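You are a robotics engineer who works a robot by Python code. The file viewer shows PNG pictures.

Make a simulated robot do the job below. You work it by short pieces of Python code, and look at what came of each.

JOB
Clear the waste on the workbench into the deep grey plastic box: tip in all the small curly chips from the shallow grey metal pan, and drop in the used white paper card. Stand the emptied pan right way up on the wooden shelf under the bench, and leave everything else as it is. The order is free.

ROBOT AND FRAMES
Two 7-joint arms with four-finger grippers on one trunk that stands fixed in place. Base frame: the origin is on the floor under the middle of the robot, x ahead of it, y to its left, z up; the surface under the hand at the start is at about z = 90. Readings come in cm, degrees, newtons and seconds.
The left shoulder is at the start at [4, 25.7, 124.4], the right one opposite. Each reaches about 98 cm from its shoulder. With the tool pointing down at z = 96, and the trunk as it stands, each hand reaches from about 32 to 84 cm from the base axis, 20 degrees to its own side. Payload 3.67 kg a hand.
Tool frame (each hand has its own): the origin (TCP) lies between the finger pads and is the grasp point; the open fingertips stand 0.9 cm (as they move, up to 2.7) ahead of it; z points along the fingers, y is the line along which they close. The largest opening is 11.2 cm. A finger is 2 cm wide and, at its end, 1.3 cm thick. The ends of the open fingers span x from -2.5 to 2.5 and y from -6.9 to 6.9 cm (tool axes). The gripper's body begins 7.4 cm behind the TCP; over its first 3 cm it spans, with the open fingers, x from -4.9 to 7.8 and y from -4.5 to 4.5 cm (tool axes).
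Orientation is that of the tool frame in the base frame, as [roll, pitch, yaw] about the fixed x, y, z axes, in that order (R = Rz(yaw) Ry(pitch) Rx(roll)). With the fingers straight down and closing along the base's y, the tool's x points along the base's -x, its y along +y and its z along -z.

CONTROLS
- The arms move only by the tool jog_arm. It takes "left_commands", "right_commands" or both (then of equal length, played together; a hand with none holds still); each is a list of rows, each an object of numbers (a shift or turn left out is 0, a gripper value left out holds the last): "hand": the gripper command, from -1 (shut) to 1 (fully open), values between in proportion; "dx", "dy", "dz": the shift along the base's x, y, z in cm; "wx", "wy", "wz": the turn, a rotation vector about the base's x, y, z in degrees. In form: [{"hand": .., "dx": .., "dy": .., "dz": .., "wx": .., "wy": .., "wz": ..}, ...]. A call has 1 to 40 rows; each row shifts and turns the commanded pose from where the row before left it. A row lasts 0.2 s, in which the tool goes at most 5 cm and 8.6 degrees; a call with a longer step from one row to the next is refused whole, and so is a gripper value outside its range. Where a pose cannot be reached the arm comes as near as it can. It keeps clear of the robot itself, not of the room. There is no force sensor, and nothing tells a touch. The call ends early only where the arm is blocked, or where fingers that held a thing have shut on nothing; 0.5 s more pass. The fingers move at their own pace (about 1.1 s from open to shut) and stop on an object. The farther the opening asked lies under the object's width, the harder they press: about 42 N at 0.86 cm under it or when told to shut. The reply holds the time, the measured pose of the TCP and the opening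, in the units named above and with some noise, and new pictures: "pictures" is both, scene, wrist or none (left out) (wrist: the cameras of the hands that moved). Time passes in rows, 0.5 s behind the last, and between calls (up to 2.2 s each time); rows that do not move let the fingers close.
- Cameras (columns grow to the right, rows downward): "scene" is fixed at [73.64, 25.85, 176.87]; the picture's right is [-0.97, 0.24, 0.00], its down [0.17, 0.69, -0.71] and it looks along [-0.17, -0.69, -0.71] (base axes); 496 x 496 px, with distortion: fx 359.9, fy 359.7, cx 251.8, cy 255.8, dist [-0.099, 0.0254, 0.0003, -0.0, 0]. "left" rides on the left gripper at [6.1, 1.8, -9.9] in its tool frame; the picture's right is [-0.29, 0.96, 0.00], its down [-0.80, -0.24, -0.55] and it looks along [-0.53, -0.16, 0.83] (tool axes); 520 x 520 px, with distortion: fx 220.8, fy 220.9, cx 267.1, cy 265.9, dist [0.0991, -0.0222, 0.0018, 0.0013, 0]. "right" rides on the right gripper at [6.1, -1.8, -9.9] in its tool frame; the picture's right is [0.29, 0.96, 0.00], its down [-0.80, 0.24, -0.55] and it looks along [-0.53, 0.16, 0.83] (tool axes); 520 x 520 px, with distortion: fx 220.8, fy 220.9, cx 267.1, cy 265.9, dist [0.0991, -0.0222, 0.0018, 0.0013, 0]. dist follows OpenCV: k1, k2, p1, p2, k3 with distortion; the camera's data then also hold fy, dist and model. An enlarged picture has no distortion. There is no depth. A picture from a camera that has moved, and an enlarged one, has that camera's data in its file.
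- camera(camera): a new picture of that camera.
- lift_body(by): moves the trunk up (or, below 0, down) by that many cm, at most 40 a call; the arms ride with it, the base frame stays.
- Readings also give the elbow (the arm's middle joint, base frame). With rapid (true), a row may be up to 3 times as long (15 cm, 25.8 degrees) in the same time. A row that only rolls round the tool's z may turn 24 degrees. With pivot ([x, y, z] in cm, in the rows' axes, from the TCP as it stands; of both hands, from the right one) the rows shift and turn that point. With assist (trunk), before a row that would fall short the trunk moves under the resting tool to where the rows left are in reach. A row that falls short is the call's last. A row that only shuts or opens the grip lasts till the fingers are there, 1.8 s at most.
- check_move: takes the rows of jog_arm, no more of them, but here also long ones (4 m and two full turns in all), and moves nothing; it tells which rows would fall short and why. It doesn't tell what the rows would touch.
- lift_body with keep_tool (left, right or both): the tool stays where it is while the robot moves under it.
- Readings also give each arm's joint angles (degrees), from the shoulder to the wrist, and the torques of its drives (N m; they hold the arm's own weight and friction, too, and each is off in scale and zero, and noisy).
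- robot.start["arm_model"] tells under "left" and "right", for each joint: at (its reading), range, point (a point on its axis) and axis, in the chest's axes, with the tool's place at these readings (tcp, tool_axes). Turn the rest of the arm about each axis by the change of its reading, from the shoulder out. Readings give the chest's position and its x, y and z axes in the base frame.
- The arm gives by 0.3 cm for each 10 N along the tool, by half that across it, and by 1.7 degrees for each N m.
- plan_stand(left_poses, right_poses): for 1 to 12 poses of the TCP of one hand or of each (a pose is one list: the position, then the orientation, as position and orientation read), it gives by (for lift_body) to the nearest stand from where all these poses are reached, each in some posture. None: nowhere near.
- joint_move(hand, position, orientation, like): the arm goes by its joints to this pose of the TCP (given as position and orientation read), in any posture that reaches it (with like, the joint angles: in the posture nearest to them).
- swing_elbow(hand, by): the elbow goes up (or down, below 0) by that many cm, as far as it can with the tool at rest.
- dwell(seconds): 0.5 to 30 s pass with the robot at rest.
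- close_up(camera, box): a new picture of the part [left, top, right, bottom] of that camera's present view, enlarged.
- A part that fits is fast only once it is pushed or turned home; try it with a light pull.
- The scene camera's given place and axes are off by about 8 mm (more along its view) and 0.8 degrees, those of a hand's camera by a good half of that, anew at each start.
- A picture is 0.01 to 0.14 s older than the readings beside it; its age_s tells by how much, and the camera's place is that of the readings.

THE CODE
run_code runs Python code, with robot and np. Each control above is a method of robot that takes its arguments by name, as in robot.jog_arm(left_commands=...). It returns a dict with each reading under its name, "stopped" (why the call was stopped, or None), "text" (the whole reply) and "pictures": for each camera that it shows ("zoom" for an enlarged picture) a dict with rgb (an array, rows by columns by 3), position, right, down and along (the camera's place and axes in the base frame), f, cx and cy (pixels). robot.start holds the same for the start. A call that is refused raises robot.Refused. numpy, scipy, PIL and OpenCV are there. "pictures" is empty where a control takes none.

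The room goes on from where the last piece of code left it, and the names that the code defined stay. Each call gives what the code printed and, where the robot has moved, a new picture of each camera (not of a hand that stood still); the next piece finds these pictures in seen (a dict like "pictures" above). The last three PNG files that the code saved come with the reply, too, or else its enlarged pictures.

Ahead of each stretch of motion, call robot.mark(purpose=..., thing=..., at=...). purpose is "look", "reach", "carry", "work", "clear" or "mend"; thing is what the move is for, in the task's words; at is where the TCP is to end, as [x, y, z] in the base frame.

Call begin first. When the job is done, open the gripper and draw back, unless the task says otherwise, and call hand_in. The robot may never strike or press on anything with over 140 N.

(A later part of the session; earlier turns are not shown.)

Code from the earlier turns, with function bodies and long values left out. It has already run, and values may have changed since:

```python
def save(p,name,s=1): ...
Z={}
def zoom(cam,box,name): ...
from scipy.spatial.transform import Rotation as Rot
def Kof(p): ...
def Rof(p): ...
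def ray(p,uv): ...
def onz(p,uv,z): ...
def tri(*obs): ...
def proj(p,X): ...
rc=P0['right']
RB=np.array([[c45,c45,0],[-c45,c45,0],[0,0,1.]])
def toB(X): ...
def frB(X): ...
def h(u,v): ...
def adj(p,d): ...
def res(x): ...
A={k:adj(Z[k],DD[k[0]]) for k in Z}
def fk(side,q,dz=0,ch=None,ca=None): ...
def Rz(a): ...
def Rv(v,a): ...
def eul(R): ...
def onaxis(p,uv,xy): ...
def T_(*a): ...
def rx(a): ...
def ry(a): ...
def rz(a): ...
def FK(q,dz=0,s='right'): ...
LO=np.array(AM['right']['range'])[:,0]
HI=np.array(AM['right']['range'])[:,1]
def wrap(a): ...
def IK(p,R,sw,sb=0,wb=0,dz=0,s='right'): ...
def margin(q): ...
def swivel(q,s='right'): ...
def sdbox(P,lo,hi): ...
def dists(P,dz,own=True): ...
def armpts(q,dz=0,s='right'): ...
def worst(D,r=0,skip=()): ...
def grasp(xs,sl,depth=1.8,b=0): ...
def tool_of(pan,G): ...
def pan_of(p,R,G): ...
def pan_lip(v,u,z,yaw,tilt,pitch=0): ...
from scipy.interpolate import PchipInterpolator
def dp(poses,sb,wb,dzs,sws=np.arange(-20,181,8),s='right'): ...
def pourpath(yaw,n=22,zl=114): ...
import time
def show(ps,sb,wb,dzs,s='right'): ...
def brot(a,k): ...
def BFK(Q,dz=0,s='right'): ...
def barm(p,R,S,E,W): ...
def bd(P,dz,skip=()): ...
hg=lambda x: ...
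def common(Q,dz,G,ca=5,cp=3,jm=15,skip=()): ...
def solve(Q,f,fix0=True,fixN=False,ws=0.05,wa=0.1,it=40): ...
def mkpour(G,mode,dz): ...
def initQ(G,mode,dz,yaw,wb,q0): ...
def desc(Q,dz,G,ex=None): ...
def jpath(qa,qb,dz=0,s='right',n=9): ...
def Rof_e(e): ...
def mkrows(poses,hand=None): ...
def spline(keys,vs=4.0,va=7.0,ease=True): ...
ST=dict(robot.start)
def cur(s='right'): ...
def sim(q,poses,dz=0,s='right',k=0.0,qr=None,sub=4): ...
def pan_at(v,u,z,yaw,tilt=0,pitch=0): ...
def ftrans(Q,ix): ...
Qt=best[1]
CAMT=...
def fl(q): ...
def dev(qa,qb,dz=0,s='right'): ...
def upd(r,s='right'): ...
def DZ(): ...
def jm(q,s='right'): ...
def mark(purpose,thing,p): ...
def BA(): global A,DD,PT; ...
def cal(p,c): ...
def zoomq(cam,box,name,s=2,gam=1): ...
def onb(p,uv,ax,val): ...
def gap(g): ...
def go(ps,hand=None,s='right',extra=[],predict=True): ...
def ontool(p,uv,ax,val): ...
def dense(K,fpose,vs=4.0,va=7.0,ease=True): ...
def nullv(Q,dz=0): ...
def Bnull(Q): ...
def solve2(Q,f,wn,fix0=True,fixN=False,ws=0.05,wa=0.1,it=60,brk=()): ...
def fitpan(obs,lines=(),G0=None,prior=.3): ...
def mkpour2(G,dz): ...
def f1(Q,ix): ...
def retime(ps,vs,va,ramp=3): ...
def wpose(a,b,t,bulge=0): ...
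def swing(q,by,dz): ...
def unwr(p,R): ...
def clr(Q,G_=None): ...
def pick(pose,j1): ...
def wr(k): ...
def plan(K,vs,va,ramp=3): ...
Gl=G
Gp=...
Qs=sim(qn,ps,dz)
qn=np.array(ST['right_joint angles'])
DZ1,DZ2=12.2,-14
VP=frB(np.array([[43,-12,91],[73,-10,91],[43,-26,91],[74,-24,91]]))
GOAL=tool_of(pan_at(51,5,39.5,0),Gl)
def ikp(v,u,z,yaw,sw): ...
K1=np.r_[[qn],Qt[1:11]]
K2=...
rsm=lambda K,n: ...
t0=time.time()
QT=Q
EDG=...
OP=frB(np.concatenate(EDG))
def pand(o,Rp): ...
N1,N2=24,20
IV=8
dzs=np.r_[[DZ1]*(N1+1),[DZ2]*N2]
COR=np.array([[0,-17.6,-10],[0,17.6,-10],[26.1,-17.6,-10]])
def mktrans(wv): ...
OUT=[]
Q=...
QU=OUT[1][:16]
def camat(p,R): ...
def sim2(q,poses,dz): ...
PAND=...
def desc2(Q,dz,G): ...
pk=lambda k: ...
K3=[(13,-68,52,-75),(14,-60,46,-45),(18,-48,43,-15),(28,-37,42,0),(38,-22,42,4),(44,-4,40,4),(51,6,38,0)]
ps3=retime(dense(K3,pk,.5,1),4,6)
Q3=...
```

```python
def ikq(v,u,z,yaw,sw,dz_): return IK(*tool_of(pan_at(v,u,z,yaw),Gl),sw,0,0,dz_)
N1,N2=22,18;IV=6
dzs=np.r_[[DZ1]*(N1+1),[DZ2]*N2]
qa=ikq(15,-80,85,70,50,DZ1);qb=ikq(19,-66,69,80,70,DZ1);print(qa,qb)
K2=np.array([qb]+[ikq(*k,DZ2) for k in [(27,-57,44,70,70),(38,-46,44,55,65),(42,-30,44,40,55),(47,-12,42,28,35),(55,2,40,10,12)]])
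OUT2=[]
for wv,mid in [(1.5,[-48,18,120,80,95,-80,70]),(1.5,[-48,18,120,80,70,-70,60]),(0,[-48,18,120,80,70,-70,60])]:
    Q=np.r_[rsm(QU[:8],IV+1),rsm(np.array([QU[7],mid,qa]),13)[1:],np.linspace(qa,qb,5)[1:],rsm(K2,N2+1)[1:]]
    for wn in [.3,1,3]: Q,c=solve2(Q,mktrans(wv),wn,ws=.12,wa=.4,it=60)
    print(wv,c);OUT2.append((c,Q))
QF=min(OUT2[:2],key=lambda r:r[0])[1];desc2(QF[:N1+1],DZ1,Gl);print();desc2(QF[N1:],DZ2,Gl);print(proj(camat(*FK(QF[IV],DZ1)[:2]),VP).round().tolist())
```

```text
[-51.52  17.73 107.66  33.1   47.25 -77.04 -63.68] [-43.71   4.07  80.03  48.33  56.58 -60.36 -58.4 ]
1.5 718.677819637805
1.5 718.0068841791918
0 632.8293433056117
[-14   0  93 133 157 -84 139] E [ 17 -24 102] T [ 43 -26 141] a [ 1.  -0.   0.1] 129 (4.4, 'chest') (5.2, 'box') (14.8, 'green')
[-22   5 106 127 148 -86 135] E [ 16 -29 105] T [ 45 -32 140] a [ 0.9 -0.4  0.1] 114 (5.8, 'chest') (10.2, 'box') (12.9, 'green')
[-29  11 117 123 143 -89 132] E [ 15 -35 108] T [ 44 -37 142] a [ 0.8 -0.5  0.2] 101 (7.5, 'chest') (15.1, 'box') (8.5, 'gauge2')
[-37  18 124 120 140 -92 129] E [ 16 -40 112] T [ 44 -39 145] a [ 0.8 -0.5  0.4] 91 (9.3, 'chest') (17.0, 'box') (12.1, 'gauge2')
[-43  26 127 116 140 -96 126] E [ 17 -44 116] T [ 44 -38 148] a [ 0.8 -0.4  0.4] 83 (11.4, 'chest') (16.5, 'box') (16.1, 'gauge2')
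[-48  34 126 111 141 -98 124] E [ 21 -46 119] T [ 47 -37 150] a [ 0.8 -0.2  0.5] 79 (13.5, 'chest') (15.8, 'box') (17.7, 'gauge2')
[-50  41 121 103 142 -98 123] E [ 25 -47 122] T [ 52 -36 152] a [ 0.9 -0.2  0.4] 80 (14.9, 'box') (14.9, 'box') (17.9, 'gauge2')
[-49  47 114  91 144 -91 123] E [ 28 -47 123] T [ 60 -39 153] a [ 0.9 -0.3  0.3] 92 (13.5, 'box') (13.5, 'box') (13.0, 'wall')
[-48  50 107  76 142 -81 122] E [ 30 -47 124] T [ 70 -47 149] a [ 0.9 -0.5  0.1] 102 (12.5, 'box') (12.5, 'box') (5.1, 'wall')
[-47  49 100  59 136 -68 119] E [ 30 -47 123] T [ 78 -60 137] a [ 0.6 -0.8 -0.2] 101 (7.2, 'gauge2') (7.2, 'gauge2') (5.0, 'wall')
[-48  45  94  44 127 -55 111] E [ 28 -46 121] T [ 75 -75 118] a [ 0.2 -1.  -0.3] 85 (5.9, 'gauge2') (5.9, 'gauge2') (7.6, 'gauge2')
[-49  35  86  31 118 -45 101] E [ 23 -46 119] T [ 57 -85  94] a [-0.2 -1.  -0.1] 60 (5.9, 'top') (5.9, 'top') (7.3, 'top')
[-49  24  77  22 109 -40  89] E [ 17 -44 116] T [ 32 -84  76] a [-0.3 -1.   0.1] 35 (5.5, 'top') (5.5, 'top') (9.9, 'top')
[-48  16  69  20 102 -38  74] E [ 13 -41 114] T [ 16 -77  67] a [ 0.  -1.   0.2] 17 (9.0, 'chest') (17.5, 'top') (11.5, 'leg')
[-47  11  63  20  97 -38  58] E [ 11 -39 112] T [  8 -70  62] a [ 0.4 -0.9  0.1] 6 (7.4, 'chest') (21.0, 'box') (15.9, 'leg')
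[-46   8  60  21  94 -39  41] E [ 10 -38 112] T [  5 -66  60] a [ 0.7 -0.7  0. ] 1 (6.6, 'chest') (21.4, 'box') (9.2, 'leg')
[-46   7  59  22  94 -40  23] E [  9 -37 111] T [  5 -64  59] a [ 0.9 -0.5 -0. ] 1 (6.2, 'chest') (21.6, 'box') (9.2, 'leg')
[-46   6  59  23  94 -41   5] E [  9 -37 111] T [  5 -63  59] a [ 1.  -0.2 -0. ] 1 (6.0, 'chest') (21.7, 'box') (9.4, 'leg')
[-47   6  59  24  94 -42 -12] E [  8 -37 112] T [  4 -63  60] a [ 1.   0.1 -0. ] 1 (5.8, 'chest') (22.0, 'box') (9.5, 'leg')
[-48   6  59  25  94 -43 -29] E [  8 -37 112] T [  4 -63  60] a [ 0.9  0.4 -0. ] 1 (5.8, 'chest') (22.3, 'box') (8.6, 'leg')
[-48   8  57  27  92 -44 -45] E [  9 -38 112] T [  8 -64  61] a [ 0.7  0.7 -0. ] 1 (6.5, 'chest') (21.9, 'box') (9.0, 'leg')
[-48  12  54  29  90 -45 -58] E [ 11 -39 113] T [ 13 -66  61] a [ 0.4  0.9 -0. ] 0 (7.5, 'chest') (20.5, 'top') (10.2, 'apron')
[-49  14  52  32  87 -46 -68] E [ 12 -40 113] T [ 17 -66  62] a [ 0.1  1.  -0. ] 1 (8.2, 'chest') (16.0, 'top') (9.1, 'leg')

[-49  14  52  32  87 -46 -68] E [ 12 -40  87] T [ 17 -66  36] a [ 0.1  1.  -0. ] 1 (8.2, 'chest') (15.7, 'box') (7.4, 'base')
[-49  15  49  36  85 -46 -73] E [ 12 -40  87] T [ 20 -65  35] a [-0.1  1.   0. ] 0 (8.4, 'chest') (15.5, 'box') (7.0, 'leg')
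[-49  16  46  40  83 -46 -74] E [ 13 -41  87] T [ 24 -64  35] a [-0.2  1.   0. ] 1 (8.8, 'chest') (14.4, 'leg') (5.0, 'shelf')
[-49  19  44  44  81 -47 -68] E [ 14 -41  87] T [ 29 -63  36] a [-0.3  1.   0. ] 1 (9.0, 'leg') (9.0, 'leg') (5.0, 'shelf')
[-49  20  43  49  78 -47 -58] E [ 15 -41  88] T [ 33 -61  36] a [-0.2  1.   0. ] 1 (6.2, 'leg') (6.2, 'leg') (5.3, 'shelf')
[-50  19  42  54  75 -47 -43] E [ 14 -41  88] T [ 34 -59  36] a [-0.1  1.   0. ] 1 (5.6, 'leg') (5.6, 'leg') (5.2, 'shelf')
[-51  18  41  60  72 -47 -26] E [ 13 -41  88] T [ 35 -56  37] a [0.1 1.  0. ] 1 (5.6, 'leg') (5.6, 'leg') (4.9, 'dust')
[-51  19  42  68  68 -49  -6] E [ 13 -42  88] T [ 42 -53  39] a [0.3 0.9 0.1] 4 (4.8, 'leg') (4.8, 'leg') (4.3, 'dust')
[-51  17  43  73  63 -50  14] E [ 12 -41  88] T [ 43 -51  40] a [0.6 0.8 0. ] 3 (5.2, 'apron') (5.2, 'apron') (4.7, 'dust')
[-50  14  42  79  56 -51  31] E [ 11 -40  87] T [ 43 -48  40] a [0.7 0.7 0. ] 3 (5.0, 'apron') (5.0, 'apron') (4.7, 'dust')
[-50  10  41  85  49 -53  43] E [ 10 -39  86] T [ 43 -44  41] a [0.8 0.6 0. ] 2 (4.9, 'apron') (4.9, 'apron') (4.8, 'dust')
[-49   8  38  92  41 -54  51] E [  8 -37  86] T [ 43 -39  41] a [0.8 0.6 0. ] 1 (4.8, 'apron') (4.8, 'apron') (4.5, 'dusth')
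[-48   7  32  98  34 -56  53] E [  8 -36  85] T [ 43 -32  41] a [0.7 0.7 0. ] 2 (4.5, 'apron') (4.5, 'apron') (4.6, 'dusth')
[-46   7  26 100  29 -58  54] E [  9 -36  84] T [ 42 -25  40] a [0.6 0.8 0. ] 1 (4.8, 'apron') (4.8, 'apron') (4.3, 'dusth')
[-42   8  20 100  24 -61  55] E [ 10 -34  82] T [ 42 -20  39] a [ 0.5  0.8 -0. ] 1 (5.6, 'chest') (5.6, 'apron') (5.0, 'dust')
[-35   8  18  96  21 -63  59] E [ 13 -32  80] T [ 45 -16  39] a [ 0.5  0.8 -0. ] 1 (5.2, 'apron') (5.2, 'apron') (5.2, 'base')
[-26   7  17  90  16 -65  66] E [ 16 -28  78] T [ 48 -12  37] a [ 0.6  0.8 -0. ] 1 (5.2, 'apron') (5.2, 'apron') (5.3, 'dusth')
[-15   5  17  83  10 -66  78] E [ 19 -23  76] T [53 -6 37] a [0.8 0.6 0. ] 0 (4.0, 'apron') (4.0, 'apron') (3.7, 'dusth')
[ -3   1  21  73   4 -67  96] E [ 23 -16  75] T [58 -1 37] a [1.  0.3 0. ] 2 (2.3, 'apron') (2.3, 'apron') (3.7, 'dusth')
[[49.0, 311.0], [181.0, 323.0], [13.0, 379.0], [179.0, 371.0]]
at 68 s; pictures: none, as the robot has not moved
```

```python
c58=camat(*FK(np.array([-36.2,71.9,74,133.8,116.1,-110.9,150.9]),12.2)[:2]);c43=camat(*FK(np.array([88.6,65.4,-78.1,118.4,94.2,-100,161.4]),12.2)[:2])
print([toB(onz(c58,uv,0)).round() for uv in [(11,344),(0,338),(0,120),(0,250),(60,390)]],toB(onz(c43,(3,270),0)).round())
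def mk2(wv):
    f=mktrans(wv)
    def g(Q,ix):
        p=BFK(Q,dzs[ix])[0]@RB;r=f(Q,ix);r[:,0]=hg(14-(Q[:,0]-LO[0]))*.7*(ix>0)
        return np.c_[r,hg(p[:,0]-46)*(ix<=N1)*(ix>0)*1.0]
    return g
OUT3=[]
for j7 in [np.r_[QU[:10,6],120,105,90,75,60,45],np.r_[QU[:8,6],110,90,65,40,20,0,-15,-30]]:
    U=QU.copy();U[:,6]=j7
    Q=np.r_[rsm(U[:8],IV+1),U[8:],np.linspace(U[-1],QF[N1],N1-IV-8+1)[1:],QF[N1+1:]]
    for wn in [.5,1,3]: Q,c=solve2(Q,mk2(1.5),wn,ws=.12,wa=.4,it=60)
    print(c);OUT3.append((c,Q))
QG=min(OUT3,key=lambda r:r[0])[1];desc2(QG[:N1+1],DZ1,Gl);print();desc2(QG[N1::2],DZ2,Gl);print(proj(camat(*FK(QG[IV],DZ1)[:2]),VP).round().tolist())
```

```text
[array([ -14., -166.,    0.]), array([ -21., -165.,    0.]), array([-67., -50.,   0.]), array([ -43., -112.,    0.]), array([  24., -184.,    0.])] [ -16. -169.    0.]
762.7483295784972
628.4457018979724
[-14   0  93 133 157 -84 139] E [ 17 -24 102] T [ 43 -26 141] a [ 1.  -0.   0.1] 129 (4.4, 'chest') (5.2, 'box') (14.8, 'green')
[-21   5 104 127 149 -84 136] E [ 16 -29 104] T [ 46 -32 140] a [ 0.9 -0.3  0. ] 117 (5.8, 'chest') (9.4, 'box') (12.7, 'green')
[-28  10 115 123 144 -85 134] E [ 15 -34 107] T [ 45 -37 142] a [ 0.9 -0.5  0.1] 108 (7.1, 'chest') (14.0, 'box') (8.2, 'gauge2')
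[-35  14 123 119 142 -87 133] E [ 14 -38 110] T [ 44 -41 144] a [ 0.8 -0.6  0.2] 100 (8.1, 'chest') (17.9, 'box') (8.6, 'gauge2')
[-42  16 127 113 139 -90 133] E [ 13 -41 113] T [ 44 -45 146] a [ 0.7 -0.6  0.2] 94 (8.8, 'chest') (19.7, 'box') (10.0, 'gauge2')
[-48  18 130 107 136 -91 132] E [ 12 -43 116] T [ 44 -49 146] a [ 0.7 -0.7  0.2] 89 (9.3, 'chest') (21.5, 'box') (9.2, 'gauge2')
[-52  19 131  98 132 -91 131] E [ 12 -44 118] T [ 45 -56 145] a [ 0.6 -0.8  0.1] 87 (9.5, 'chest') (22.8, 'box') (8.0, 'gauge2')
[-53  19 129  87 126 -85 129] E [ 12 -44 118] T [ 46 -66 141] a [ 0.4 -0.9 -0. ] 90 (9.5, 'chest') (22.3, 'gauge2') (6.4, 'gauge2')
[-53  19 124  74 117 -78 127] E [ 12 -44 118] T [ 47 -76 131] a [ 0.2 -1.  -0.2] 87 (9.5, 'chest') (18.4, 'gauge2') (11.1, 'gauge2')
[-53  19 116  62 106 -69 123] E [ 12 -44 118] T [ 46 -83 117] a [-0.1 -1.  -0.2] 74 (9.7, 'chest') (21.3, 'gauge2') (9.0, 'top')
[-52  18 106  52  94 -61 116] E [ 12 -44 117] T [ 41 -86 100] a [-0.3 -1.  -0.1] 54 (9.5, 'chest') (12.7, 'top') (9.2, 'top')
[-51  16  95  43  83 -54 108] E [ 12 -42 116] T [ 32 -84  84] a [-0.2 -1.   0. ] 33 (8.7, 'top') (8.7, 'top') (10.5, 'top')
[-49  12  83  36  72 -48  98] E [ 11 -41 114] T [ 20 -78  72] a [-0.  -1.   0.1] 13 (7.9, 'chest') (11.9, 'top') (9.0, 'top')
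[-46   8  73  32  63 -43  84] E [ 10 -38 112] T [ 10 -71  63] a [ 0.3 -0.9  0.1] 6 (6.7, 'chest') (21.6, 'box') (14.8, 'leg')
[-42   4  63  30  57 -37  68] E [  9 -35 110] T [  5 -62  57] a [ 0.7 -0.7 -0.1] 14 (5.5, 'chest') (21.1, 'box') (8.2, 'leg')
[-36   3  53  33  52 -33  49] E [ 11 -32 107] T [ 11 -53  51] a [ 1.  -0.2 -0.2] 13 (4.9, 'chest') (19.4, 'box') (6.2, 'leg')
[-31   4  44  39  51 -30  28] E [ 13 -30 105] T [ 24 -45  47] a [ 0.9  0.4 -0.1] 5 (5.1, 'chest') (12.9, 'dhandle') (9.0, 'leg')
[-31   7  36  44  53 -29   7] E [ 14 -30 105] T [ 30 -41  48] a [ 0.6  0.8 -0. ] 1 (5.6, 'chest') (8.3, 'dhandle') (11.6, 'dust')
[-34   9  32  47  58 -30 -13] E [ 14 -33 107] T [ 31 -42  49] a [ 0.3  1.  -0. ] 2 (6.2, 'chest') (7.3, 'dhandle') (6.0, 'trunk')
[-40  11  30  49  65 -31 -32] E [ 13 -35 108] T [ 29 -46  51] a [ 0.  1. -0.] 2 (6.9, 'chest') (8.3, 'dhandle') (4.9, 'trunk')
[-45  12  32  49  73 -34 -48] E [ 12 -37 110] T [ 26 -51  54] a [-0.1  1.  -0. ] 0 (7.1, 'chest') (10.3, 'top') (5.0, 'trunk')
[-49  12  36  48  79 -37 -61] E [ 10 -39 112] T [ 23 -56  57] a [-0.2  1.  -0. ] 1 (7.3, 'chest') (11.3, 'top') (9.6, 'trunk')
[-53  13  39  46  84 -40 -68] E [ 10 -40 114] T [ 20 -62  61] a [-0.2  1.  -0. ] 2 (7.7, 'chest') (12.4, 'top') (10.5, 'leg')

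[-53  13  39  46  84 -40 -68] E [ 10 -40  88] T [ 20 -62  34] a [-0.2  1.  -0. ] 2 (7.7, 'chest') (16.8, 'box') (7.2, 'shelf')
[-53  19  40  48  84 -44 -63] E [ 13 -42  89] T [ 28 -62  36] a [-0.2  1.   0. ] 1 (9.2, 'chest') (10.3, 'leg') (5.3, 'shelf')
[-53  21  37  56  79 -44 -40] E [ 14 -43  89] T [ 34 -59  37] a [-0.  1.  0.] 0 (5.9, 'leg') (5.9, 'leg') (5.4, 'shelf')
[-55  21  38  69  72 -45  -3] E [ 14 -43  90] T [ 41 -53  40] a [0.4 0.9 0. ] 3 (5.0, 'leg') (5.0, 'leg') (4.5, 'dust')
[-54  17  38  80  59 -47  34] E [ 12 -42  89] T [ 42 -47  40] a [0.7 0.7 0. ] 2 (5.2, 'apron') (5.2, 'apron') (4.8, 'dust')
[-53  11  33  93  42 -52  56] E [  9 -39  88] T [ 42 -38  41] a [0.8 0.6 0. ] 1 (4.9, 'apron') (4.9, 'apron') (4.6, 'dusth')
[-48  10  22 102  28 -57  61] E [  9 -37  85] T [ 41 -24  40] a [0.6 0.8 0. ] 1 (5.1, 'apron') (5.1, 'apron') (4.5, 'dusth')
[-38  10  16  98  22 -61  66] E [ 12 -34  81] T [ 44 -17  39] a [ 0.6  0.8 -0. ] 1 (5.6, 'apron') (5.6, 'apron') (5.2, 'dust')
[-24   8  14  89  15 -65  77] E [ 17 -27  77] T [ 49 -10  37] a [ 0.7  0.7 -0. ] 1 (5.1, 'apron') (5.1, 'apron') (4.9, 'dusth')
[ -5   3  18  74   5 -67 101] E [ 23 -17  75] T [57  0 37] a [1.  0.3 0. ] 2 (2.7, 'apron') (2.7, 'apron') (3.9, 'dusth')
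[[14.0, 330.0], [148.0, 278.0], [46.0, 377.0], [177.0, 304.0]]
at 68 s; pictures: none, as the robot has not moved
```

```python
def jposes(K,dz_,vs,va,ramp=3):
    ps=dense(K,lambda q:FK(q,dz_)[:2],.5,1);p,R=cur();d=p-ps[0][0];w=Rot.from_matrix(R@ps[0][1].T).as_rotvec();n=len(ps)
    ps=[(a+d*(1-i/n),Rot.from_rotvec(w*(1-i/n)).as_matrix()@b) for i,(a,b) in enumerate(ps)];return retime(ps,vs,va,ramp)
print(proj(camat(*FK(QG[5],DZ1)[:2]),VP).round().tolist())
full=jposes(QG[:14],DZ1,8,14,1);t=robot.check_move(right_commands=mkrows(full))['text'];print(len(full),t)
ps=jposes(QG[:6],DZ1,4,6);m=min(worst(dists((lambda o,Rp:o+PAND@Rp.T)(*pan_of(p,R,Gp)),DZ1)) for p,R in ps);print(len(ps),m)
if 'every row' in t and m[0]>6:
    mark('carry','emptied pan to the wooden shelf',frB([54,3,31.5]))
    r=go(ps)
    zoomq('right',[0,200,240,440],'r_v1',gam=.75);
```

```text
[[41.0, 337.0], [170.0, 293.0], [62.0, 391.0], [194.0, 323.0]]
27 every row is in reach
17 (6.7, 'gauge2')
stopped: None | T [ 44.12 -49.35 145.85] ori [97.7, -79.9, 80.0] gap 0.33 q [-47.   18.7 130.7 106.8 135.1 -92.7 133.1] sw 25 E [ 12.64 -42.76 115.8 ] dz 12.2 tq [-16.4, 15.5, 9.59, 4.47, 3.12, 4.19, -1.88]
   predicted [-47.  18. 130. 107. 135. -92. 132.] 26
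at 72 s; pictures: scene, right, r_v1.png
```

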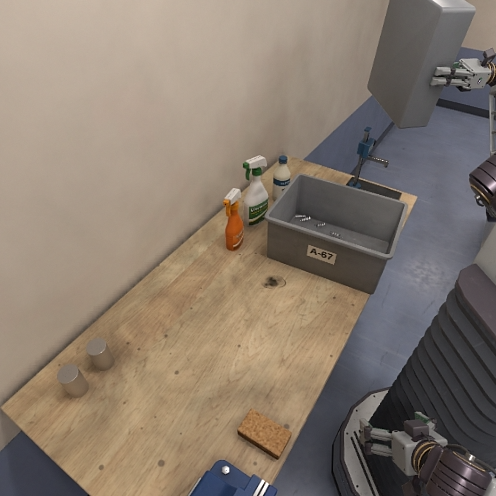

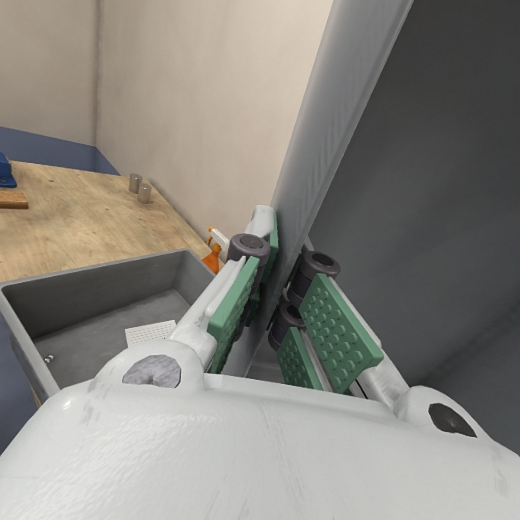

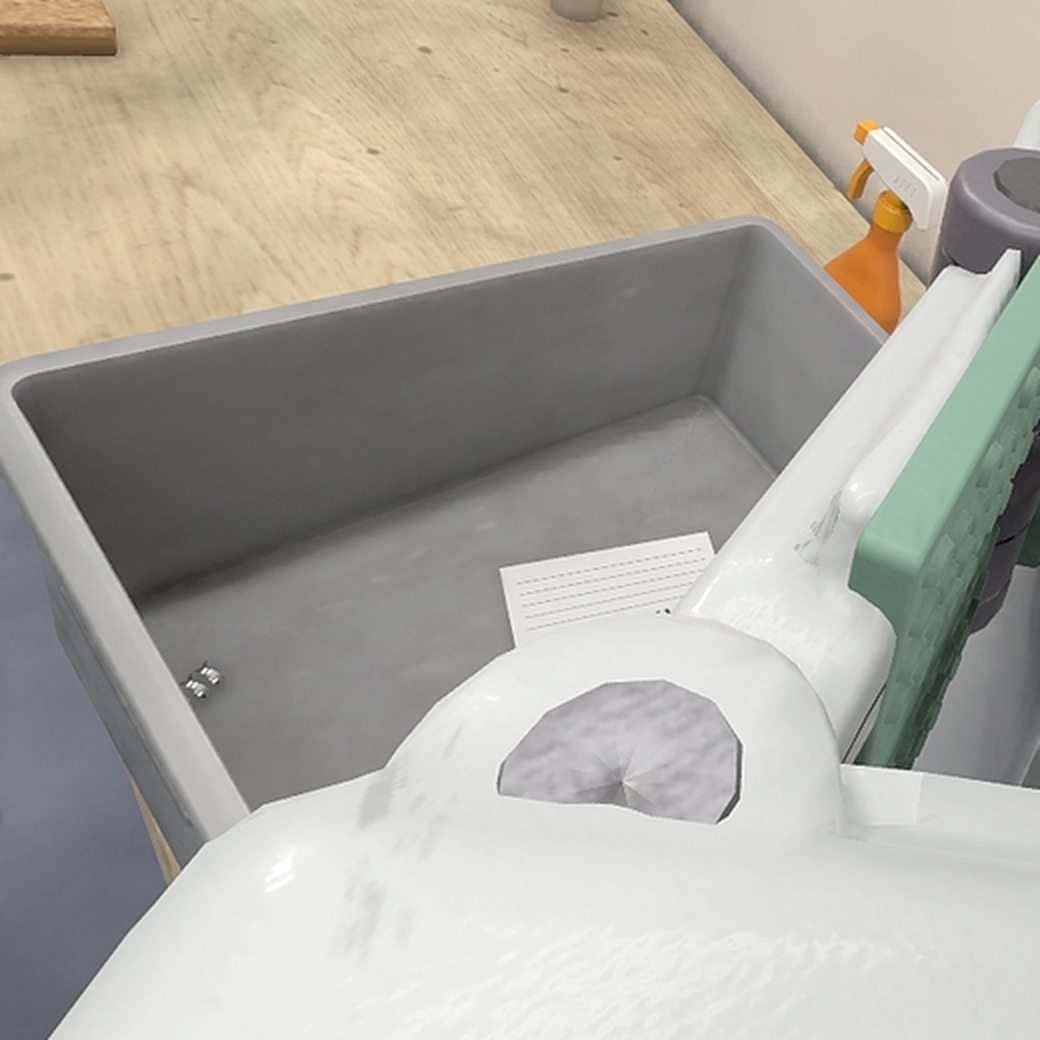

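```python
zoomq('scene',[285,190,365,260],'s_v2',gam=.8);print('sixth',toB(onz(A['r_v1'],h(203,680),91.3)))
qn=np.array(ST['right_joint angles'])
Kq=np.r_[[qn],QG[6:13],[ikq(8,-72,67,-66,75,DZ1),ikq(5,-66,63,-25,85,DZ1),ikq(5,-64,63,20,88,DZ1),ikq(11,-64,63.5,62,88,DZ1),ikq(19,-64,64,90,88,DZ1)]]
Kq[1:6,1]-=[1,2.5,3,2.5,1.5];Kq[1:4,3]+=[1,2,1.5];Kq[1:4,2]+=[1,1.5,1]
print(Kq.round())
ps=jposes(Kq,DZ1,5.0,8,3);ps=jposes(Kq,DZ1,4.9,8,3);Qs=sim2(qn,ps,DZ1);print(len(ps));desc2(Qs[::3],DZ1,Gl)
K3=[(19,-64,38.5,90),(28,-61,39,92),(35,-56,40.5,75),(40,-48,42.5,50),(41.5,-37,43,42),(42,-22,43,45),(47,-9,41,35),(55,3,39,10)]
ps3=retime(dense(K3,pk,.5,1),4,6);Q3=sim2(Qs[-1],ps3,DZ2);print(len(ps3));desc2(Q3[::2],DZ2,Gl)
print(robot.check_move(right_commands=mkrows(ps[::2]+[(p+[0,0,DZ1-DZ2],R) for p,R in ps3[::3]]))['text'])
```

```text
sixth [ 42.45 -17.14  91.3 ]
Traceback (most recent call last):
  File "code65", line 4, in <module>
    Kq=np.r_[[qn],QG[6:13],[ikq(8,-72,67,-66,75,DZ1),ikq(5,-66,63,-25,85,DZ1),ikq(5,-64,63,20,88,DZ1),ikq(11,-64,63.5,62,88,DZ1),ikq(19,-64,64,90,88,DZ1)]]
       ~~~~~^^^^^^^^^^^^^^^^^^^^^^^^^^^^^^^^^^^^^^^^^^^^^^^^^^^^^^^^^^^^^^^^^^^^^^^^^^^^^^^^^^^^^^^^^^^^^^^^^^^^^^^^^^^^^^^^^^^^^^^^^^^^^^^^^^^^^^^^^^^^^^^
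ValueError: setting an array element with a sequence. The requested array has an inhomogeneous shape after 1 dimensions. The detected shape was (5,) + inhomogeneous part.
at 72 s; pictures: s_v2.png
```

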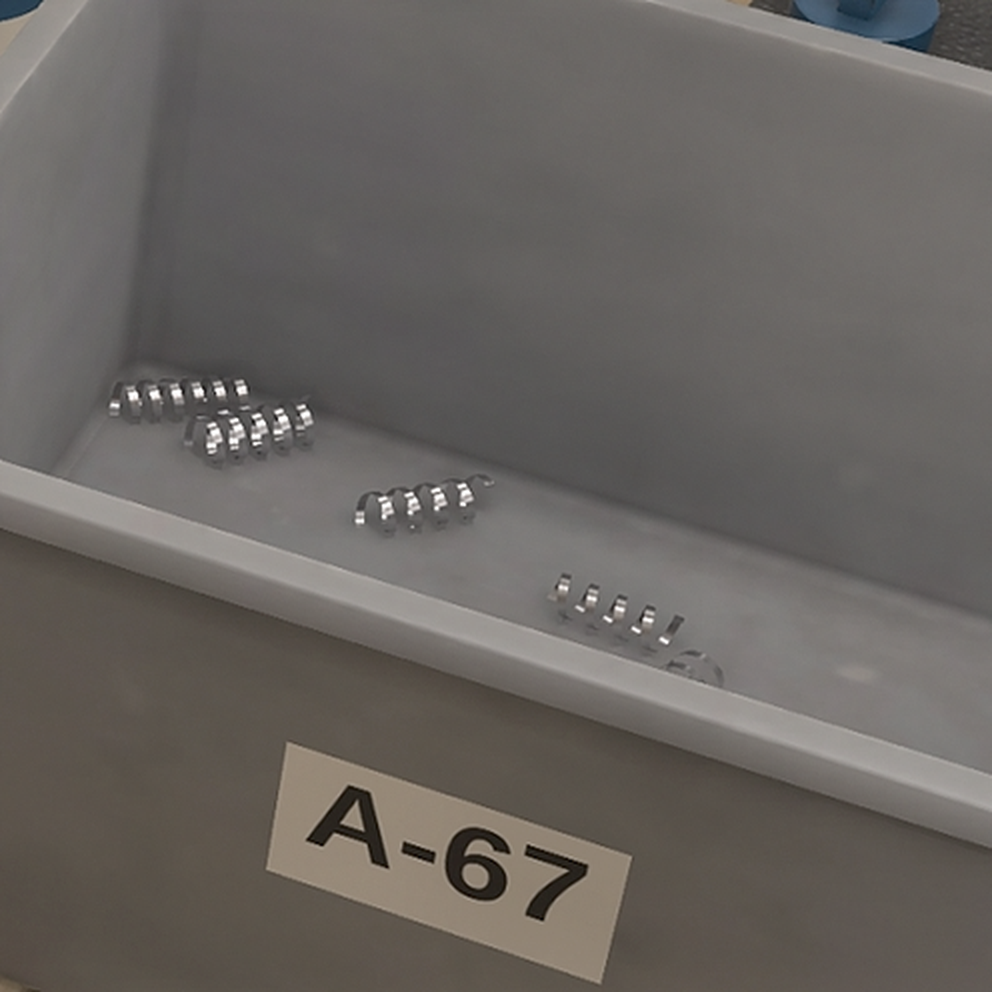

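```python
Kq=np.r_[[qn],QG[6:13],[[-48,8,76,34,68,-46,80],[-48,5,70,34,72,-44,45],[-49,3,66,35,76,-43,10],[-50,4,62,36,78,-43,-25],[-50,8,56,37,80,-44,-52],[-50,13,50,39,82,-45,-76]]]
Kq[1:6,1]-=[1,2.5,3,2.5,1.5];Kq[1:4,3]+=[1,2,1.5];Kq[1:4,2]+=[1,1.5,1]
ps=jposes(Kq,DZ1,4.9,8.4,3);Qs=sim2(qn,ps,DZ1);print(len(ps));desc2(Qs[::3],DZ1,Gl);desc2(Qs[-1:],DZ1,Gl)
def unpk(p,R):
    o,Rp=pan_of(p,R,Gl);e=Rot.from_matrix(Rp).as_euler('xyz',degrees=True);return np.r_[toB(o),wrap(e[2]+45),e[0],e[1]]
k=unpk(*ps[-1]);k[2]+=DZ2-DZ1;print(k)
K3=[k[:4],(28,-61,39,92),(35,-56,40.5,75),(40,-48,42.5,50),(41.5,-37,43,42),(42,-22,43,45),(47,-9,41,35),(55,3,39,10)]
ps3=retime(dense(K3,pk,.5,1),4,6);Q3=sim2(Qs[-1],ps3,DZ2);print(len(ps3));desc2(Q3[::2],DZ2,Gl)
print(robot.check_move(right_commands=mkrows(ps[::2]+[(p+[0,0,DZ1-DZ2],R) for p,R in ps3[::3]]))['text'])
```

```text
55
[-47  19 131 107 135 -93 133] E [ 13 -43 116] T [ 44 -49 146] a [ 0.7 -0.7  0.2] 88 (9.4, 'chest') (20.9, 'box') (9.4, 'gauge2')
[-51  19 132  99 131 -92 132] E [ 12 -44 118] T [ 44 -55 146] a [ 0.6 -0.8  0.1] 87 (9.6, 'chest') (22.3, 'box') (8.4, 'gauge2')
[-51  18 131  88 124 -87 130] E [ 11 -44 118] T [ 44 -65 141] a [ 0.4 -0.9  0. ] 90 (9.3, 'chest') (22.8, 'box') (8.2, 'gauge2')
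[-51  17 128  78 116 -82 128] E [ 11 -43 117] T [ 44 -74 134] a [ 0.2 -1.  -0.1] 88 (9.1, 'chest') (20.4, 'gauge2') (11.9, 'gauge2')
[-50  18 124  68 108 -76 126] E [ 12 -43 117] T [ 44 -81 123] a [ 0.  -1.  -0.2] 81 (9.3, 'chest') (20.8, 'gauge2') (14.6, 'top')
[-50  18 118  59 100 -70 122] E [ 12 -43 117] T [ 43 -85 112] a [-0.2 -1.  -0.2] 69 (9.5, 'chest') (21.5, 'top') (6.1, 'top')
[-50  18 111  52  91 -64 117] E [ 12 -43 117] T [ 40 -86 101] a [-0.3 -1.  -0.1] 56 (9.5, 'chest') (13.1, 'top') (8.9, 'top')
[-49  17 104  45  83 -59 111] E [ 13 -43 116] T [ 35 -86  90] a [-0.3 -1.  -0. ] 42 (8.7, 'top') (8.7, 'top') (11.5, 'top')
[-48  16  97  40  75 -54 105] E [ 13 -42 115] T [ 29 -83  81] a [-0.2 -1.   0.1] 28 (7.6, 'top') (7.6, 'top') (9.6, 'top')
[-47  14  90  35  68 -50  99] E [ 12 -41 114] T [ 22 -79  73] a [-0.1 -1.   0.1] 16 (8.4, 'chest') (10.4, 'top') (7.7, 'top')
[-46  10  84  33  64 -48  87] E [ 10 -39 113] T [ 14 -75  68] a [ 0.2 -1.   0.1] 6 (7.3, 'chest') (17.4, 'top') (12.7, 'leg')
[-46   7  80  33  63 -47  66] E [  9 -38 112] T [ 10 -71  65] a [ 0.5 -0.8  0. ] 4 (6.3, 'chest') (22.0, 'box') (11.5, 'leg')
[-45   5  77  33  65 -46  41] E [  8 -37 112] T [  8 -68  63] a [ 0.8 -0.5 -0. ] 4 (5.6, 'chest') (22.2, 'box') (4.6, 'leg')
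[-46   3  75  34  68 -45  16] E [  7 -36 112] T [  6 -67  62] a [ 1.  -0.1 -0.1] 5 (5.0, 'chest') (22.6, 'box') (7.8, 'leg')
[-47   2  73  35  69 -46  -8] E [  7 -36 112] T [  6 -66  62] a [ 1.   0.3 -0.1] 5 (5.0, 'chest') (22.8, 'box') (7.8, 'leg')
[-47   3  70  36  70 -46 -31] E [  7 -36 112] T [  8 -66  62] a [ 0.7  0.7 -0.1] 5 (5.2, 'chest') (22.7, 'box') (5.9, 'leg')
[-47   6  67  37  70 -47 -50] E [  8 -37 112] T [ 12 -66  62] a [ 0.4  0.9 -0.1] 4 (5.9, 'chest') (20.7, 'top') (11.7, 'leg')
[-46   9  64  38  70 -49 -69] E [ 10 -38 112] T [ 16 -65  62] a [ 0.  1. -0.] 2 (6.7, 'chest') (16.2, 'top') (9.9, 'leg')
[-46  10  62  39  70 -49 -77] E [ 11 -38 112] T [ 19 -65  62] a [-0.2  1.  -0. ] 2 (7.2, 'chest') (13.6, 'top') (8.6, 'leg')
[-46  10  62  39  70 -49 -77] E [ 11 -38 112] T [ 19 -65  62] a [-0.2  1.  -0. ] 2 (7.2, 'chest') (13.6, 'top') (8.6, 'leg')
[ 19.54 -64.69  38.53 101.24   0.55   1.42]
32
[-46  10  62  39  70 -49 -77] E [ 11 -38  85] T [ 19 -65  36] a [-0.2  1.  -0. ] 2 (7.2, 'chest') (16.2, 'box') (8.4, 'shelf')
[-45  11  62  41  69 -51 -73] E [ 11 -38  85] T [ 22 -64  36] a [-0.2  1.  -0. ] 0 (7.4, 'chest') (16.0, 'box') (6.5, 'shelf')
[-45  10  60  49  64 -52 -57] E [ 11 -38  85] T [ 27 -62  36] a [-0.1  1.   0. ] 0 (7.1, 'chest') (11.7, 'leg') (4.6, 'shelf')
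[-44   9  59  57  59 -54 -39] E [ 11 -37  85] T [ 31 -59  37] a [0.1 1.  0. ] 0 (6.8, 'chest') (8.2, 'leg') (4.8, 'leg')
[-43   7  58  64  54 -56 -23] E [ 10 -36  84] T [ 35 -56  38] a [ 0.3  1.  -0. ] 0 (6.3, 'chest') (6.9, 'leg') (3.0, 'dust')
[-42   5  59  71  48 -59  -7] E [ 10 -35  83] T [ 37 -53  38] a [ 0.4  0.9 -0. ] 0 (5.5, 'chest') (7.6, 'leg') (2.3, 'dust')
[-40   2  59  77  43 -61   7] E [  9 -33  82] T [ 39 -50  39] a [0.6 0.8 0. ] 0 (4.6, 'chest') (7.2, 'apron') (3.1, 'dust')
[-38  -3  57  85  36 -63  21] E [  7 -30  81] T [ 40 -44  40] a [0.7 0.7 0. ] 0 (2.3, 'trunk') (6.1, 'apron') (3.7, 'dust')
[-37  -7  51  93  29 -64  34] E [  6 -28  81] T [ 41 -37  40] a [0.7 0.7 0. ] 0 (-0.5, 'trunk') (5.6, 'apron') (3.3, 'dusth')
[-38  -8  42  99  23 -64  44] E [  5 -27  81] T [ 41 -29  40] a [0.7 0.7 0. ] 0 (-1.5, 'trunk') (5.6, 'apron') (2.9, 'dusth')
[-38  -7  31 102  17 -64  55] E [  6 -27  81] T [ 41 -21  40] a [0.7 0.7 0. ] 0 (-1.2, 'trunk') (5.5, 'apron') (3.6, 'dusth')
[-32  -5  24  99  11 -65  68] E [  8 -26  79] T [ 44 -14  39] a [0.8 0.7 0. ] 0 (-0.3, 'trunk') (5.9, 'apron') (4.6, 'dusth')
[-24  -3  20  93   6 -67  79] E [ 12 -23  77] T [47 -8 38] a [ 0.8  0.6 -0. ] 0 (0.2, 'trunk') (5.9, 'apron') (5.2, 'dusth')
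[-16  -3  18  87   2 -67  90] E [ 15 -20  76] T [49 -3 37] a [ 0.9  0.4 -0. ] 0 (0.3, 'trunk') (5.6, 'apron') (5.8, 'dusth')
[ -9  -3  17  80  -1 -67 101] E [ 19 -16  75] T [52  1 37] a [ 1.   0.3 -0. ] 0 (0.4, 'trunk') (4.7, 'apron') (5.2, 'shelf')
[ -4  -2  17  74  -2 -67 109] E [ 21 -15  75] T [54  3 36] a [1.  0.2 0. ] 0 (0.7, 'trunk') (4.3, 'apron') (4.8, 'shelf')
every row is in reach
at 72 s; pictures: scene
```

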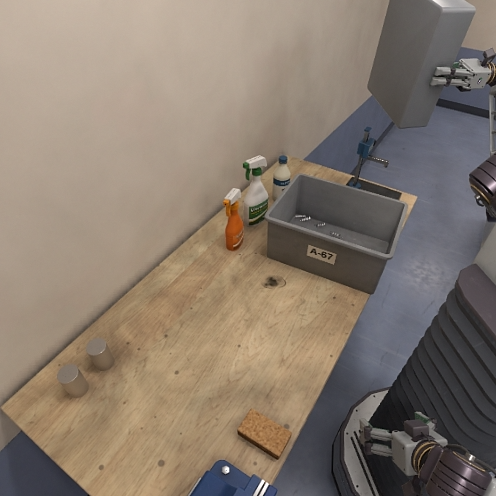

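```python
fine=jposes(Kq,DZ1,1,1.7,0);n=len(fine);s_=np.arange(n)/(n-1)
off=PchipInterpolator([0,.1,.25,.6,.8,1],[[0,0,0],[-1,0,0],[-4,-.5,0],[-3.5,0,1.5],[-3,0,2],[0,0,1]])(s_)
fine=[(p+frB(o),R) for (p,R),o in zip(fine,off)]
cl=[worst(dists((lambda o,Rp:o+PAND@Rp.T)(*pan_of(p,R,Gl)),DZ1)) for p,R in fine];print(min(cl),min(cl[:n//2]))
i=int(np.argmax([p[2]<72 for p,R in fine]));psa=retime(fine[:i+1],4.9,8.4,3);psb=retime(fine[i:],4.9,8.4,3);print(len(psa),len(psb))
Qs=sim2(qn,psa+psb,DZ1);dz=DZ1;print(clr(Qs,Gl),Qs.min(0),Qs[-1])
t=robot.check_move(right_commands=mkrows((psa+psb)[::2]))['text'];print(t)
if 'every row' in t and min(cl)[0]>6:
    mark('carry','emptied pan to the wooden shelf',frB([54,3,31.5]))
    r=go(psa);zoomq('scene',[376,170,496,330],'s_d1');
```

```text
(6.5, 'top') (6.5, 'top')
31 29
(3.6, 7.1) [-51.49  -1.89  63.1   35.71  62.46 -92.77 -75.42] [-47.11   8.49  63.1   43.08  68.13 -50.56 -75.42]
every row is in reach
stopped: None | T [ 15.08 -77.48  71.65] ori [170.2, -9.4, -42.2] gap 0.51 q [-47.9   8.9  90.   35.8  68.1 -51.3  90.3] sw 67 E [  9.13 -39.34 114.45] dz 12.7 tq [-30.15, 11.78, 8.17, 4.75, 0.3, 2.48, -0.36]
   predicted [-49.   9.  88.  36.  68. -51.  92.] 69
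at 79 s; pictures: scene, right, s_d1.png
```

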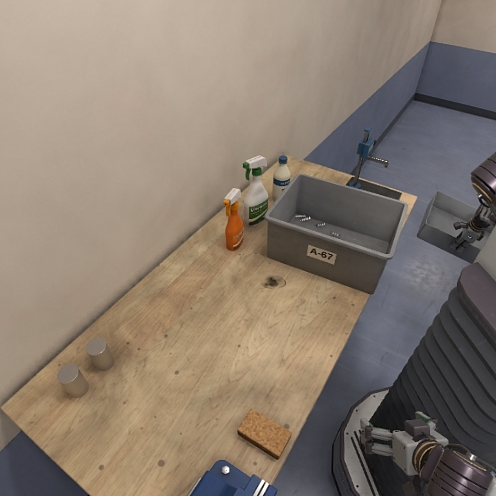

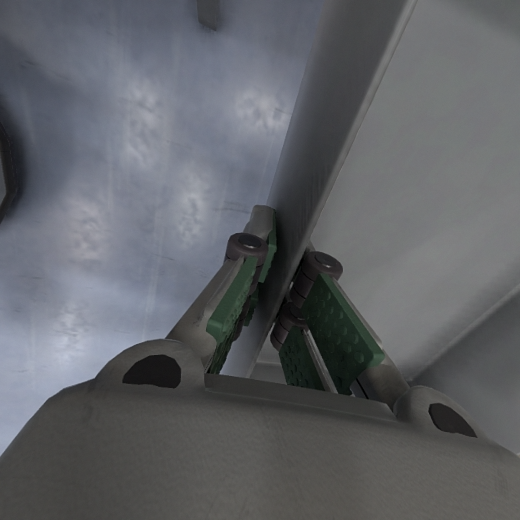

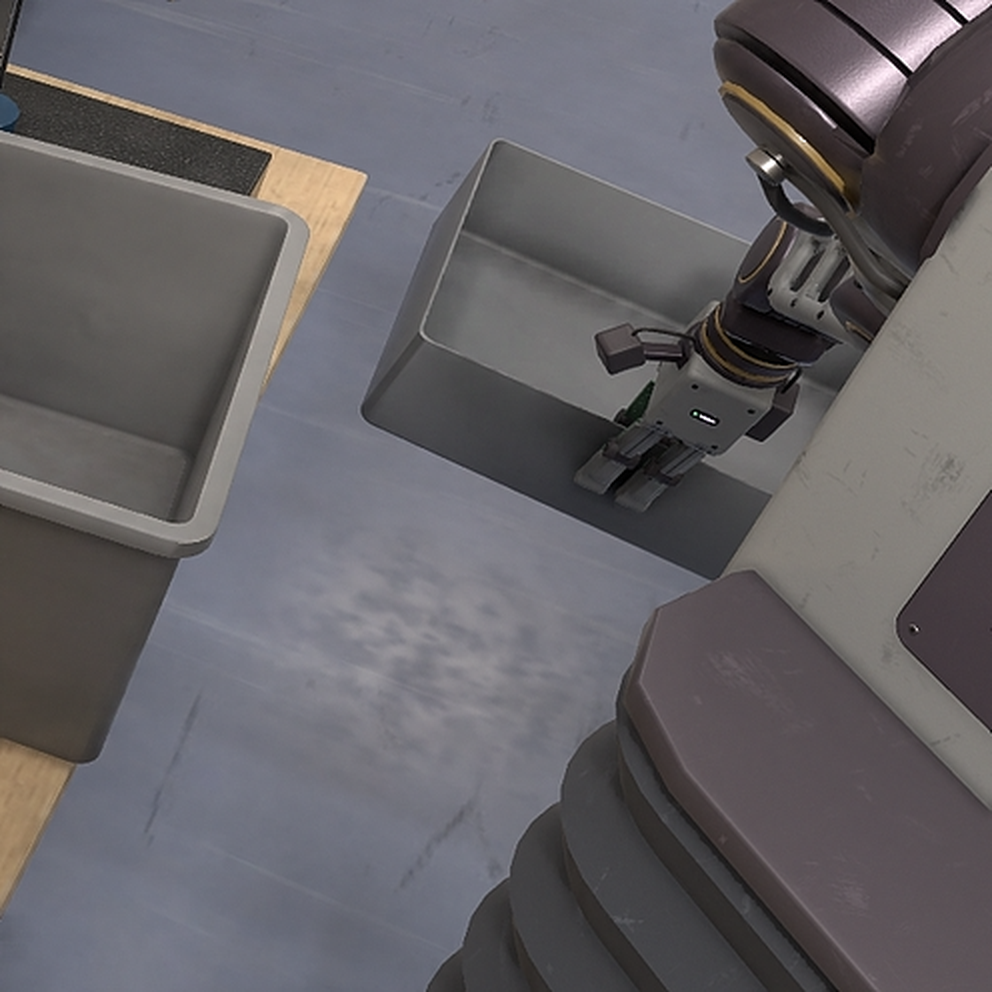

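```python
def rebase(ps):
    p,R=cur();d=p-ps[0][0];w=Rot.from_matrix(R@ps[0][1].T).as_rotvec();n=min(8,len(ps)-1)
    return [(a+d*max(0,1-i/n),Rot.from_rotvec(w*max(0,1-i/n)).as_matrix()@b) for i,(a,b) in enumerate(ps)]
psb2=rebase(psb);rows=mkrows(psb2);print(max(np.linalg.norm([r_['wx'],r_['wy'],r_['wz']]) for r_ in rows))
mark('carry','emptied pan to the wooden shelf',frB([54,3,31.5]))
r=go(psb2)
if r['stopped'] is None and np.linalg.norm(cur()[0]-psb[-1][0])<1.5 and toB(ST['right_elbow'])[0]<22:
    r=upd(robot.lift_body(by=-26))
print(unpk(*cur()))
zoomq('left',[170,110,350,290],'l_d2',gam=.7);
```

```text
8.190578869013462
stopped: None | T [ 19.35 -65.36  62.79] ori [177.5, 0.9, 145.8] gap 0.51 q [-46.4   9.6  63.5  40.1  70.7 -50.8 -78.7] sw 87 E [ 10.19 -38.46 112.28] dz 12.8 tq [-22.9, 11.12, 6.47, 0.18, 0.39, -1.89, -0.14]
   predicted [-46.   9.  63.  41.  68. -50. -77.] 86
stopped: None | T [ 19.25 -65.32  36.73] ori [177.3, 0.6, 145.6] gap 0.53 q [-45.5   9.4  65.9  39.9  68.2 -51.8 -78.9] sw 84 E [ 10.69 -37.96  86.31] dz -13.3 tq [-23.64, 11.08, 6.31, 1.44, 0.31, -1.71, -0.15]
[ 19.58 -64.77  39.68 101.13  -0.34   0.33]
at 90 s; pictures: scene, right, left, l_d2.png
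```

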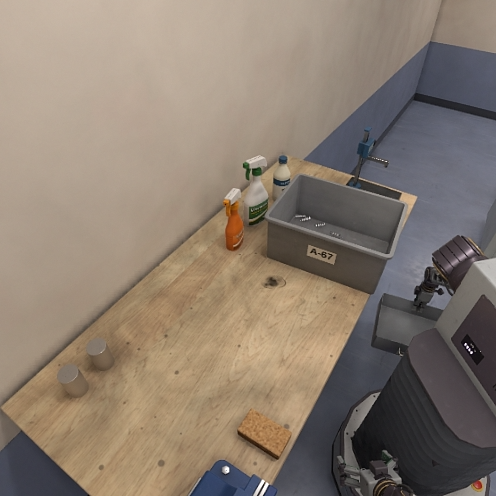

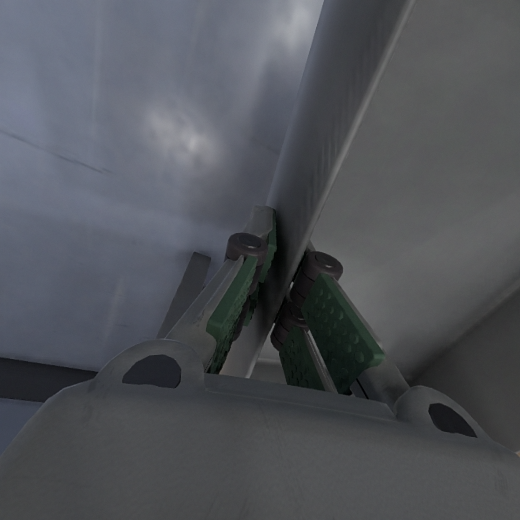

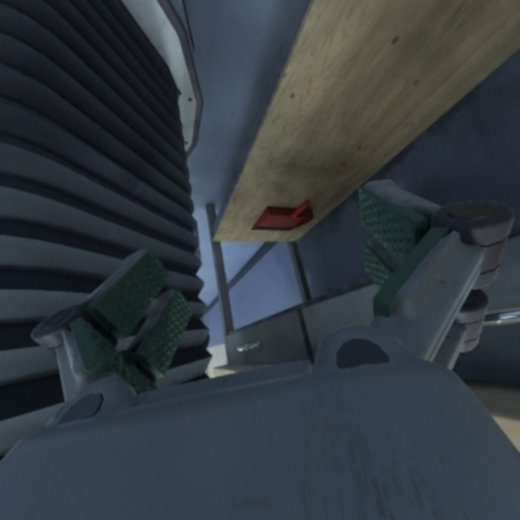

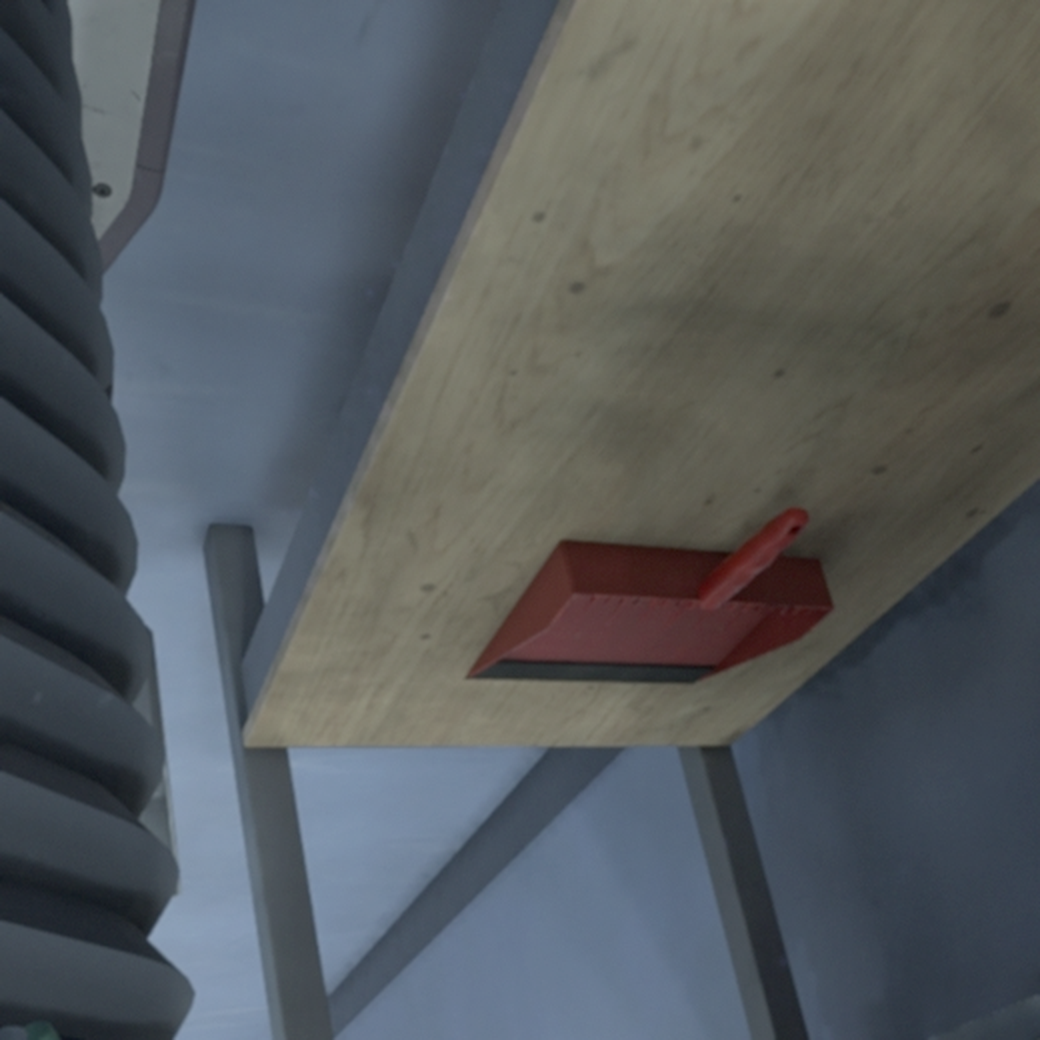

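```python
Z['l3']=seen['left'];A['l3']=cal(Z['l3'],'l');A['r3']=cal(seen['right'],'r')
print('shelf spots',T_(('l_dust',h(799,139)),('l_d2',h(779,373)))[1:],T_(('l1',h(558,109)),('l3',(292,96)))[1:],T_(('l_d2',h(244,745)),('l_a',(168,100)))[1:])
print('handle tip',T_(('l_dust',h(827,360)),('l_d2',h(793,527)))[1:],'drawer',onb(A['l3'],(302,304),0,44.5),'leg foot',toB(onz(A['r3'],(210,258),0)),toB(onz(A['r3'],(195,252),0)))
qn=np.array(ST['right_joint angles']);dz=DZ()
k=unpk(*cur())
K3=[k[:4],(27,-60.5,41.3,93),(34.5,-55.5,43.2,76),(39.5,-47.5,44,52),(41,-37,44.3,43),(41.5,-22,44.3,44),(46,-8,42,34),(52.5,4,37.5,9)]
f3=dense(K3,pk,.5,1);ps3=rebase(retime(f3,4.2,6.5));Q3=sim2(qn,ps3,dz);print(len(ps3));desc2(Q3[::3],dz,Gl)
print(min(worst(dists((lambda o,Rp:o+PAND@Rp.T)(*pan_of(p,R,Gl)),dz),skip=('shelf',)) for p,R in f3))
print(robot.check_move(right_commands=mkrows(ps3)+[{'dz':-4}])['text'])
```

```text
shelf spots (array([ 69.4 , -11.67,  24.09]), array([0.12, 0.12])) (array([49.27, 12.14, 24.24]), array([0.17, 0.17])) (array([ 45.26, -65.79,  24.35]), array([0.23, 0.23]))
handle tip (array([ 74.94, -20.38,  29.4 ]), array([0.19, 0.19])) drawer [44.5   1.98 72.99] leg foot [ 45.28 -66.13   0.  ] [ 45.14 -69.86   0.  ]
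30
[-46   9  66  40  68 -52 -79] E [ 10 -38  86] T [ 19 -65  37] a [-0.2  1.  -0. ] 1 (7.0, 'chest') (16.4, 'box') (8.5, 'leg')
[-46   7  63  51  63 -54 -63] E [  9 -37  86] T [ 24 -63  38] a [-0.1  1.  -0. ] 0 (6.2, 'chest') (14.5, 'leg') (5.8, 'leg')
[-45   5  62  66  54 -58 -35] E [  8 -36  85] T [ 31 -58  40] a [ 0.1  1.  -0. ] 0 (5.5, 'chest') (8.6, 'leg') (5.5, 'leg')
[-41   2  62  75  46 -62 -11] E [  8 -34  84] T [ 36 -53  41] a [0.4 0.9 0. ] 0 (4.7, 'chest') (7.3, 'apron') (4.5, 'dust')
[-37  -3  61  84  37 -65  12] E [  7 -30  82] T [ 39 -47  41] a [0.6 0.8 0. ] 0 (2.2, 'trunk') (5.4, 'apron') (4.9, 'dust')
[-36  -9  52  96  27 -65  33] E [  5 -27  82] T [ 40 -36  41] a [0.7 0.7 0. ] 0 (-2.0, 'trunk') (4.6, 'apron') (4.2, 'dusth')
[-38  -9  35 103  18 -64  51] E [  4 -27  82] T [ 41 -23  41] a [0.7 0.7 0. ] 0 (-2.5, 'trunk') (4.5, 'apron') (4.3, 'dusth')
[-31  -5  22  99   8 -66  73] E [  9 -25  79] T [ 44 -12  40] a [ 0.8  0.6 -0. ] 0 (-0.7, 'trunk') (5.0, 'apron') (5.9, 'dusth')
[-18  -4  17  88   2 -67  91] E [ 14 -20  77] T [48 -3 38] a [ 0.9  0.4 -0. ] 0 (-0.2, 'trunk') (5.9, 'apron') (6.3, 'shelf')
[ -7  -3  15  75  -3 -64 109] E [ 19 -15  76] T [51  3 35] a [1.  0.2 0. ] 0 (-0.0, 'trunk') (5.5, 'apron') (3.8, 'shelf')
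(4.2, 'dusth')
every row is in reach
at 90 s; pictures: scene
```

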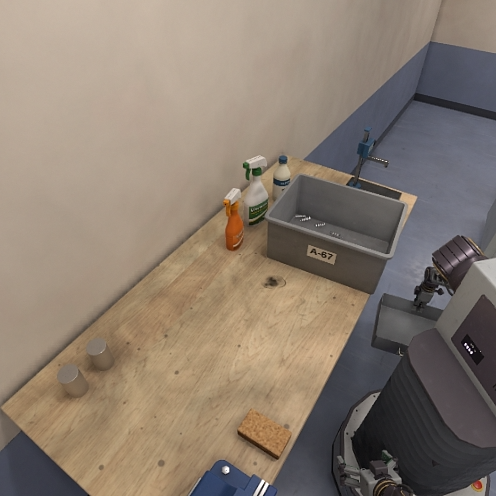

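```python
i=int(np.argmax([toB(p)[1]>-44 for p,R in f3]));psa=rebase(retime(f3[:i+1],4.2,6.5));psb=retime(f3[i:],4.2,6.5)
mark('carry','emptied pan to the wooden shelf',frB([52,4,31.3]))
r=go(psa)
zoomq('left',[170,150,350,330],'l_d3',gam=.7);
```

```text
stopped: None | T [ 39.63 -43.96  41.39] ori [178.2, -2.1, 91.8] gap 0.53 q [-36.6  -3.9  59.4  87.4  34.3 -68.6  19.4] sw 55 E [  7.19 -29.49  81.63] dz -13.3 tq [-8.79, 10.35, 7.8, 11.08, 1.63, 0.41, -0.28]
   predicted [-35.  -6.  61.  87.  33. -66.  17.] 53
at 93 s; pictures: scene, right, l_d3.png
```

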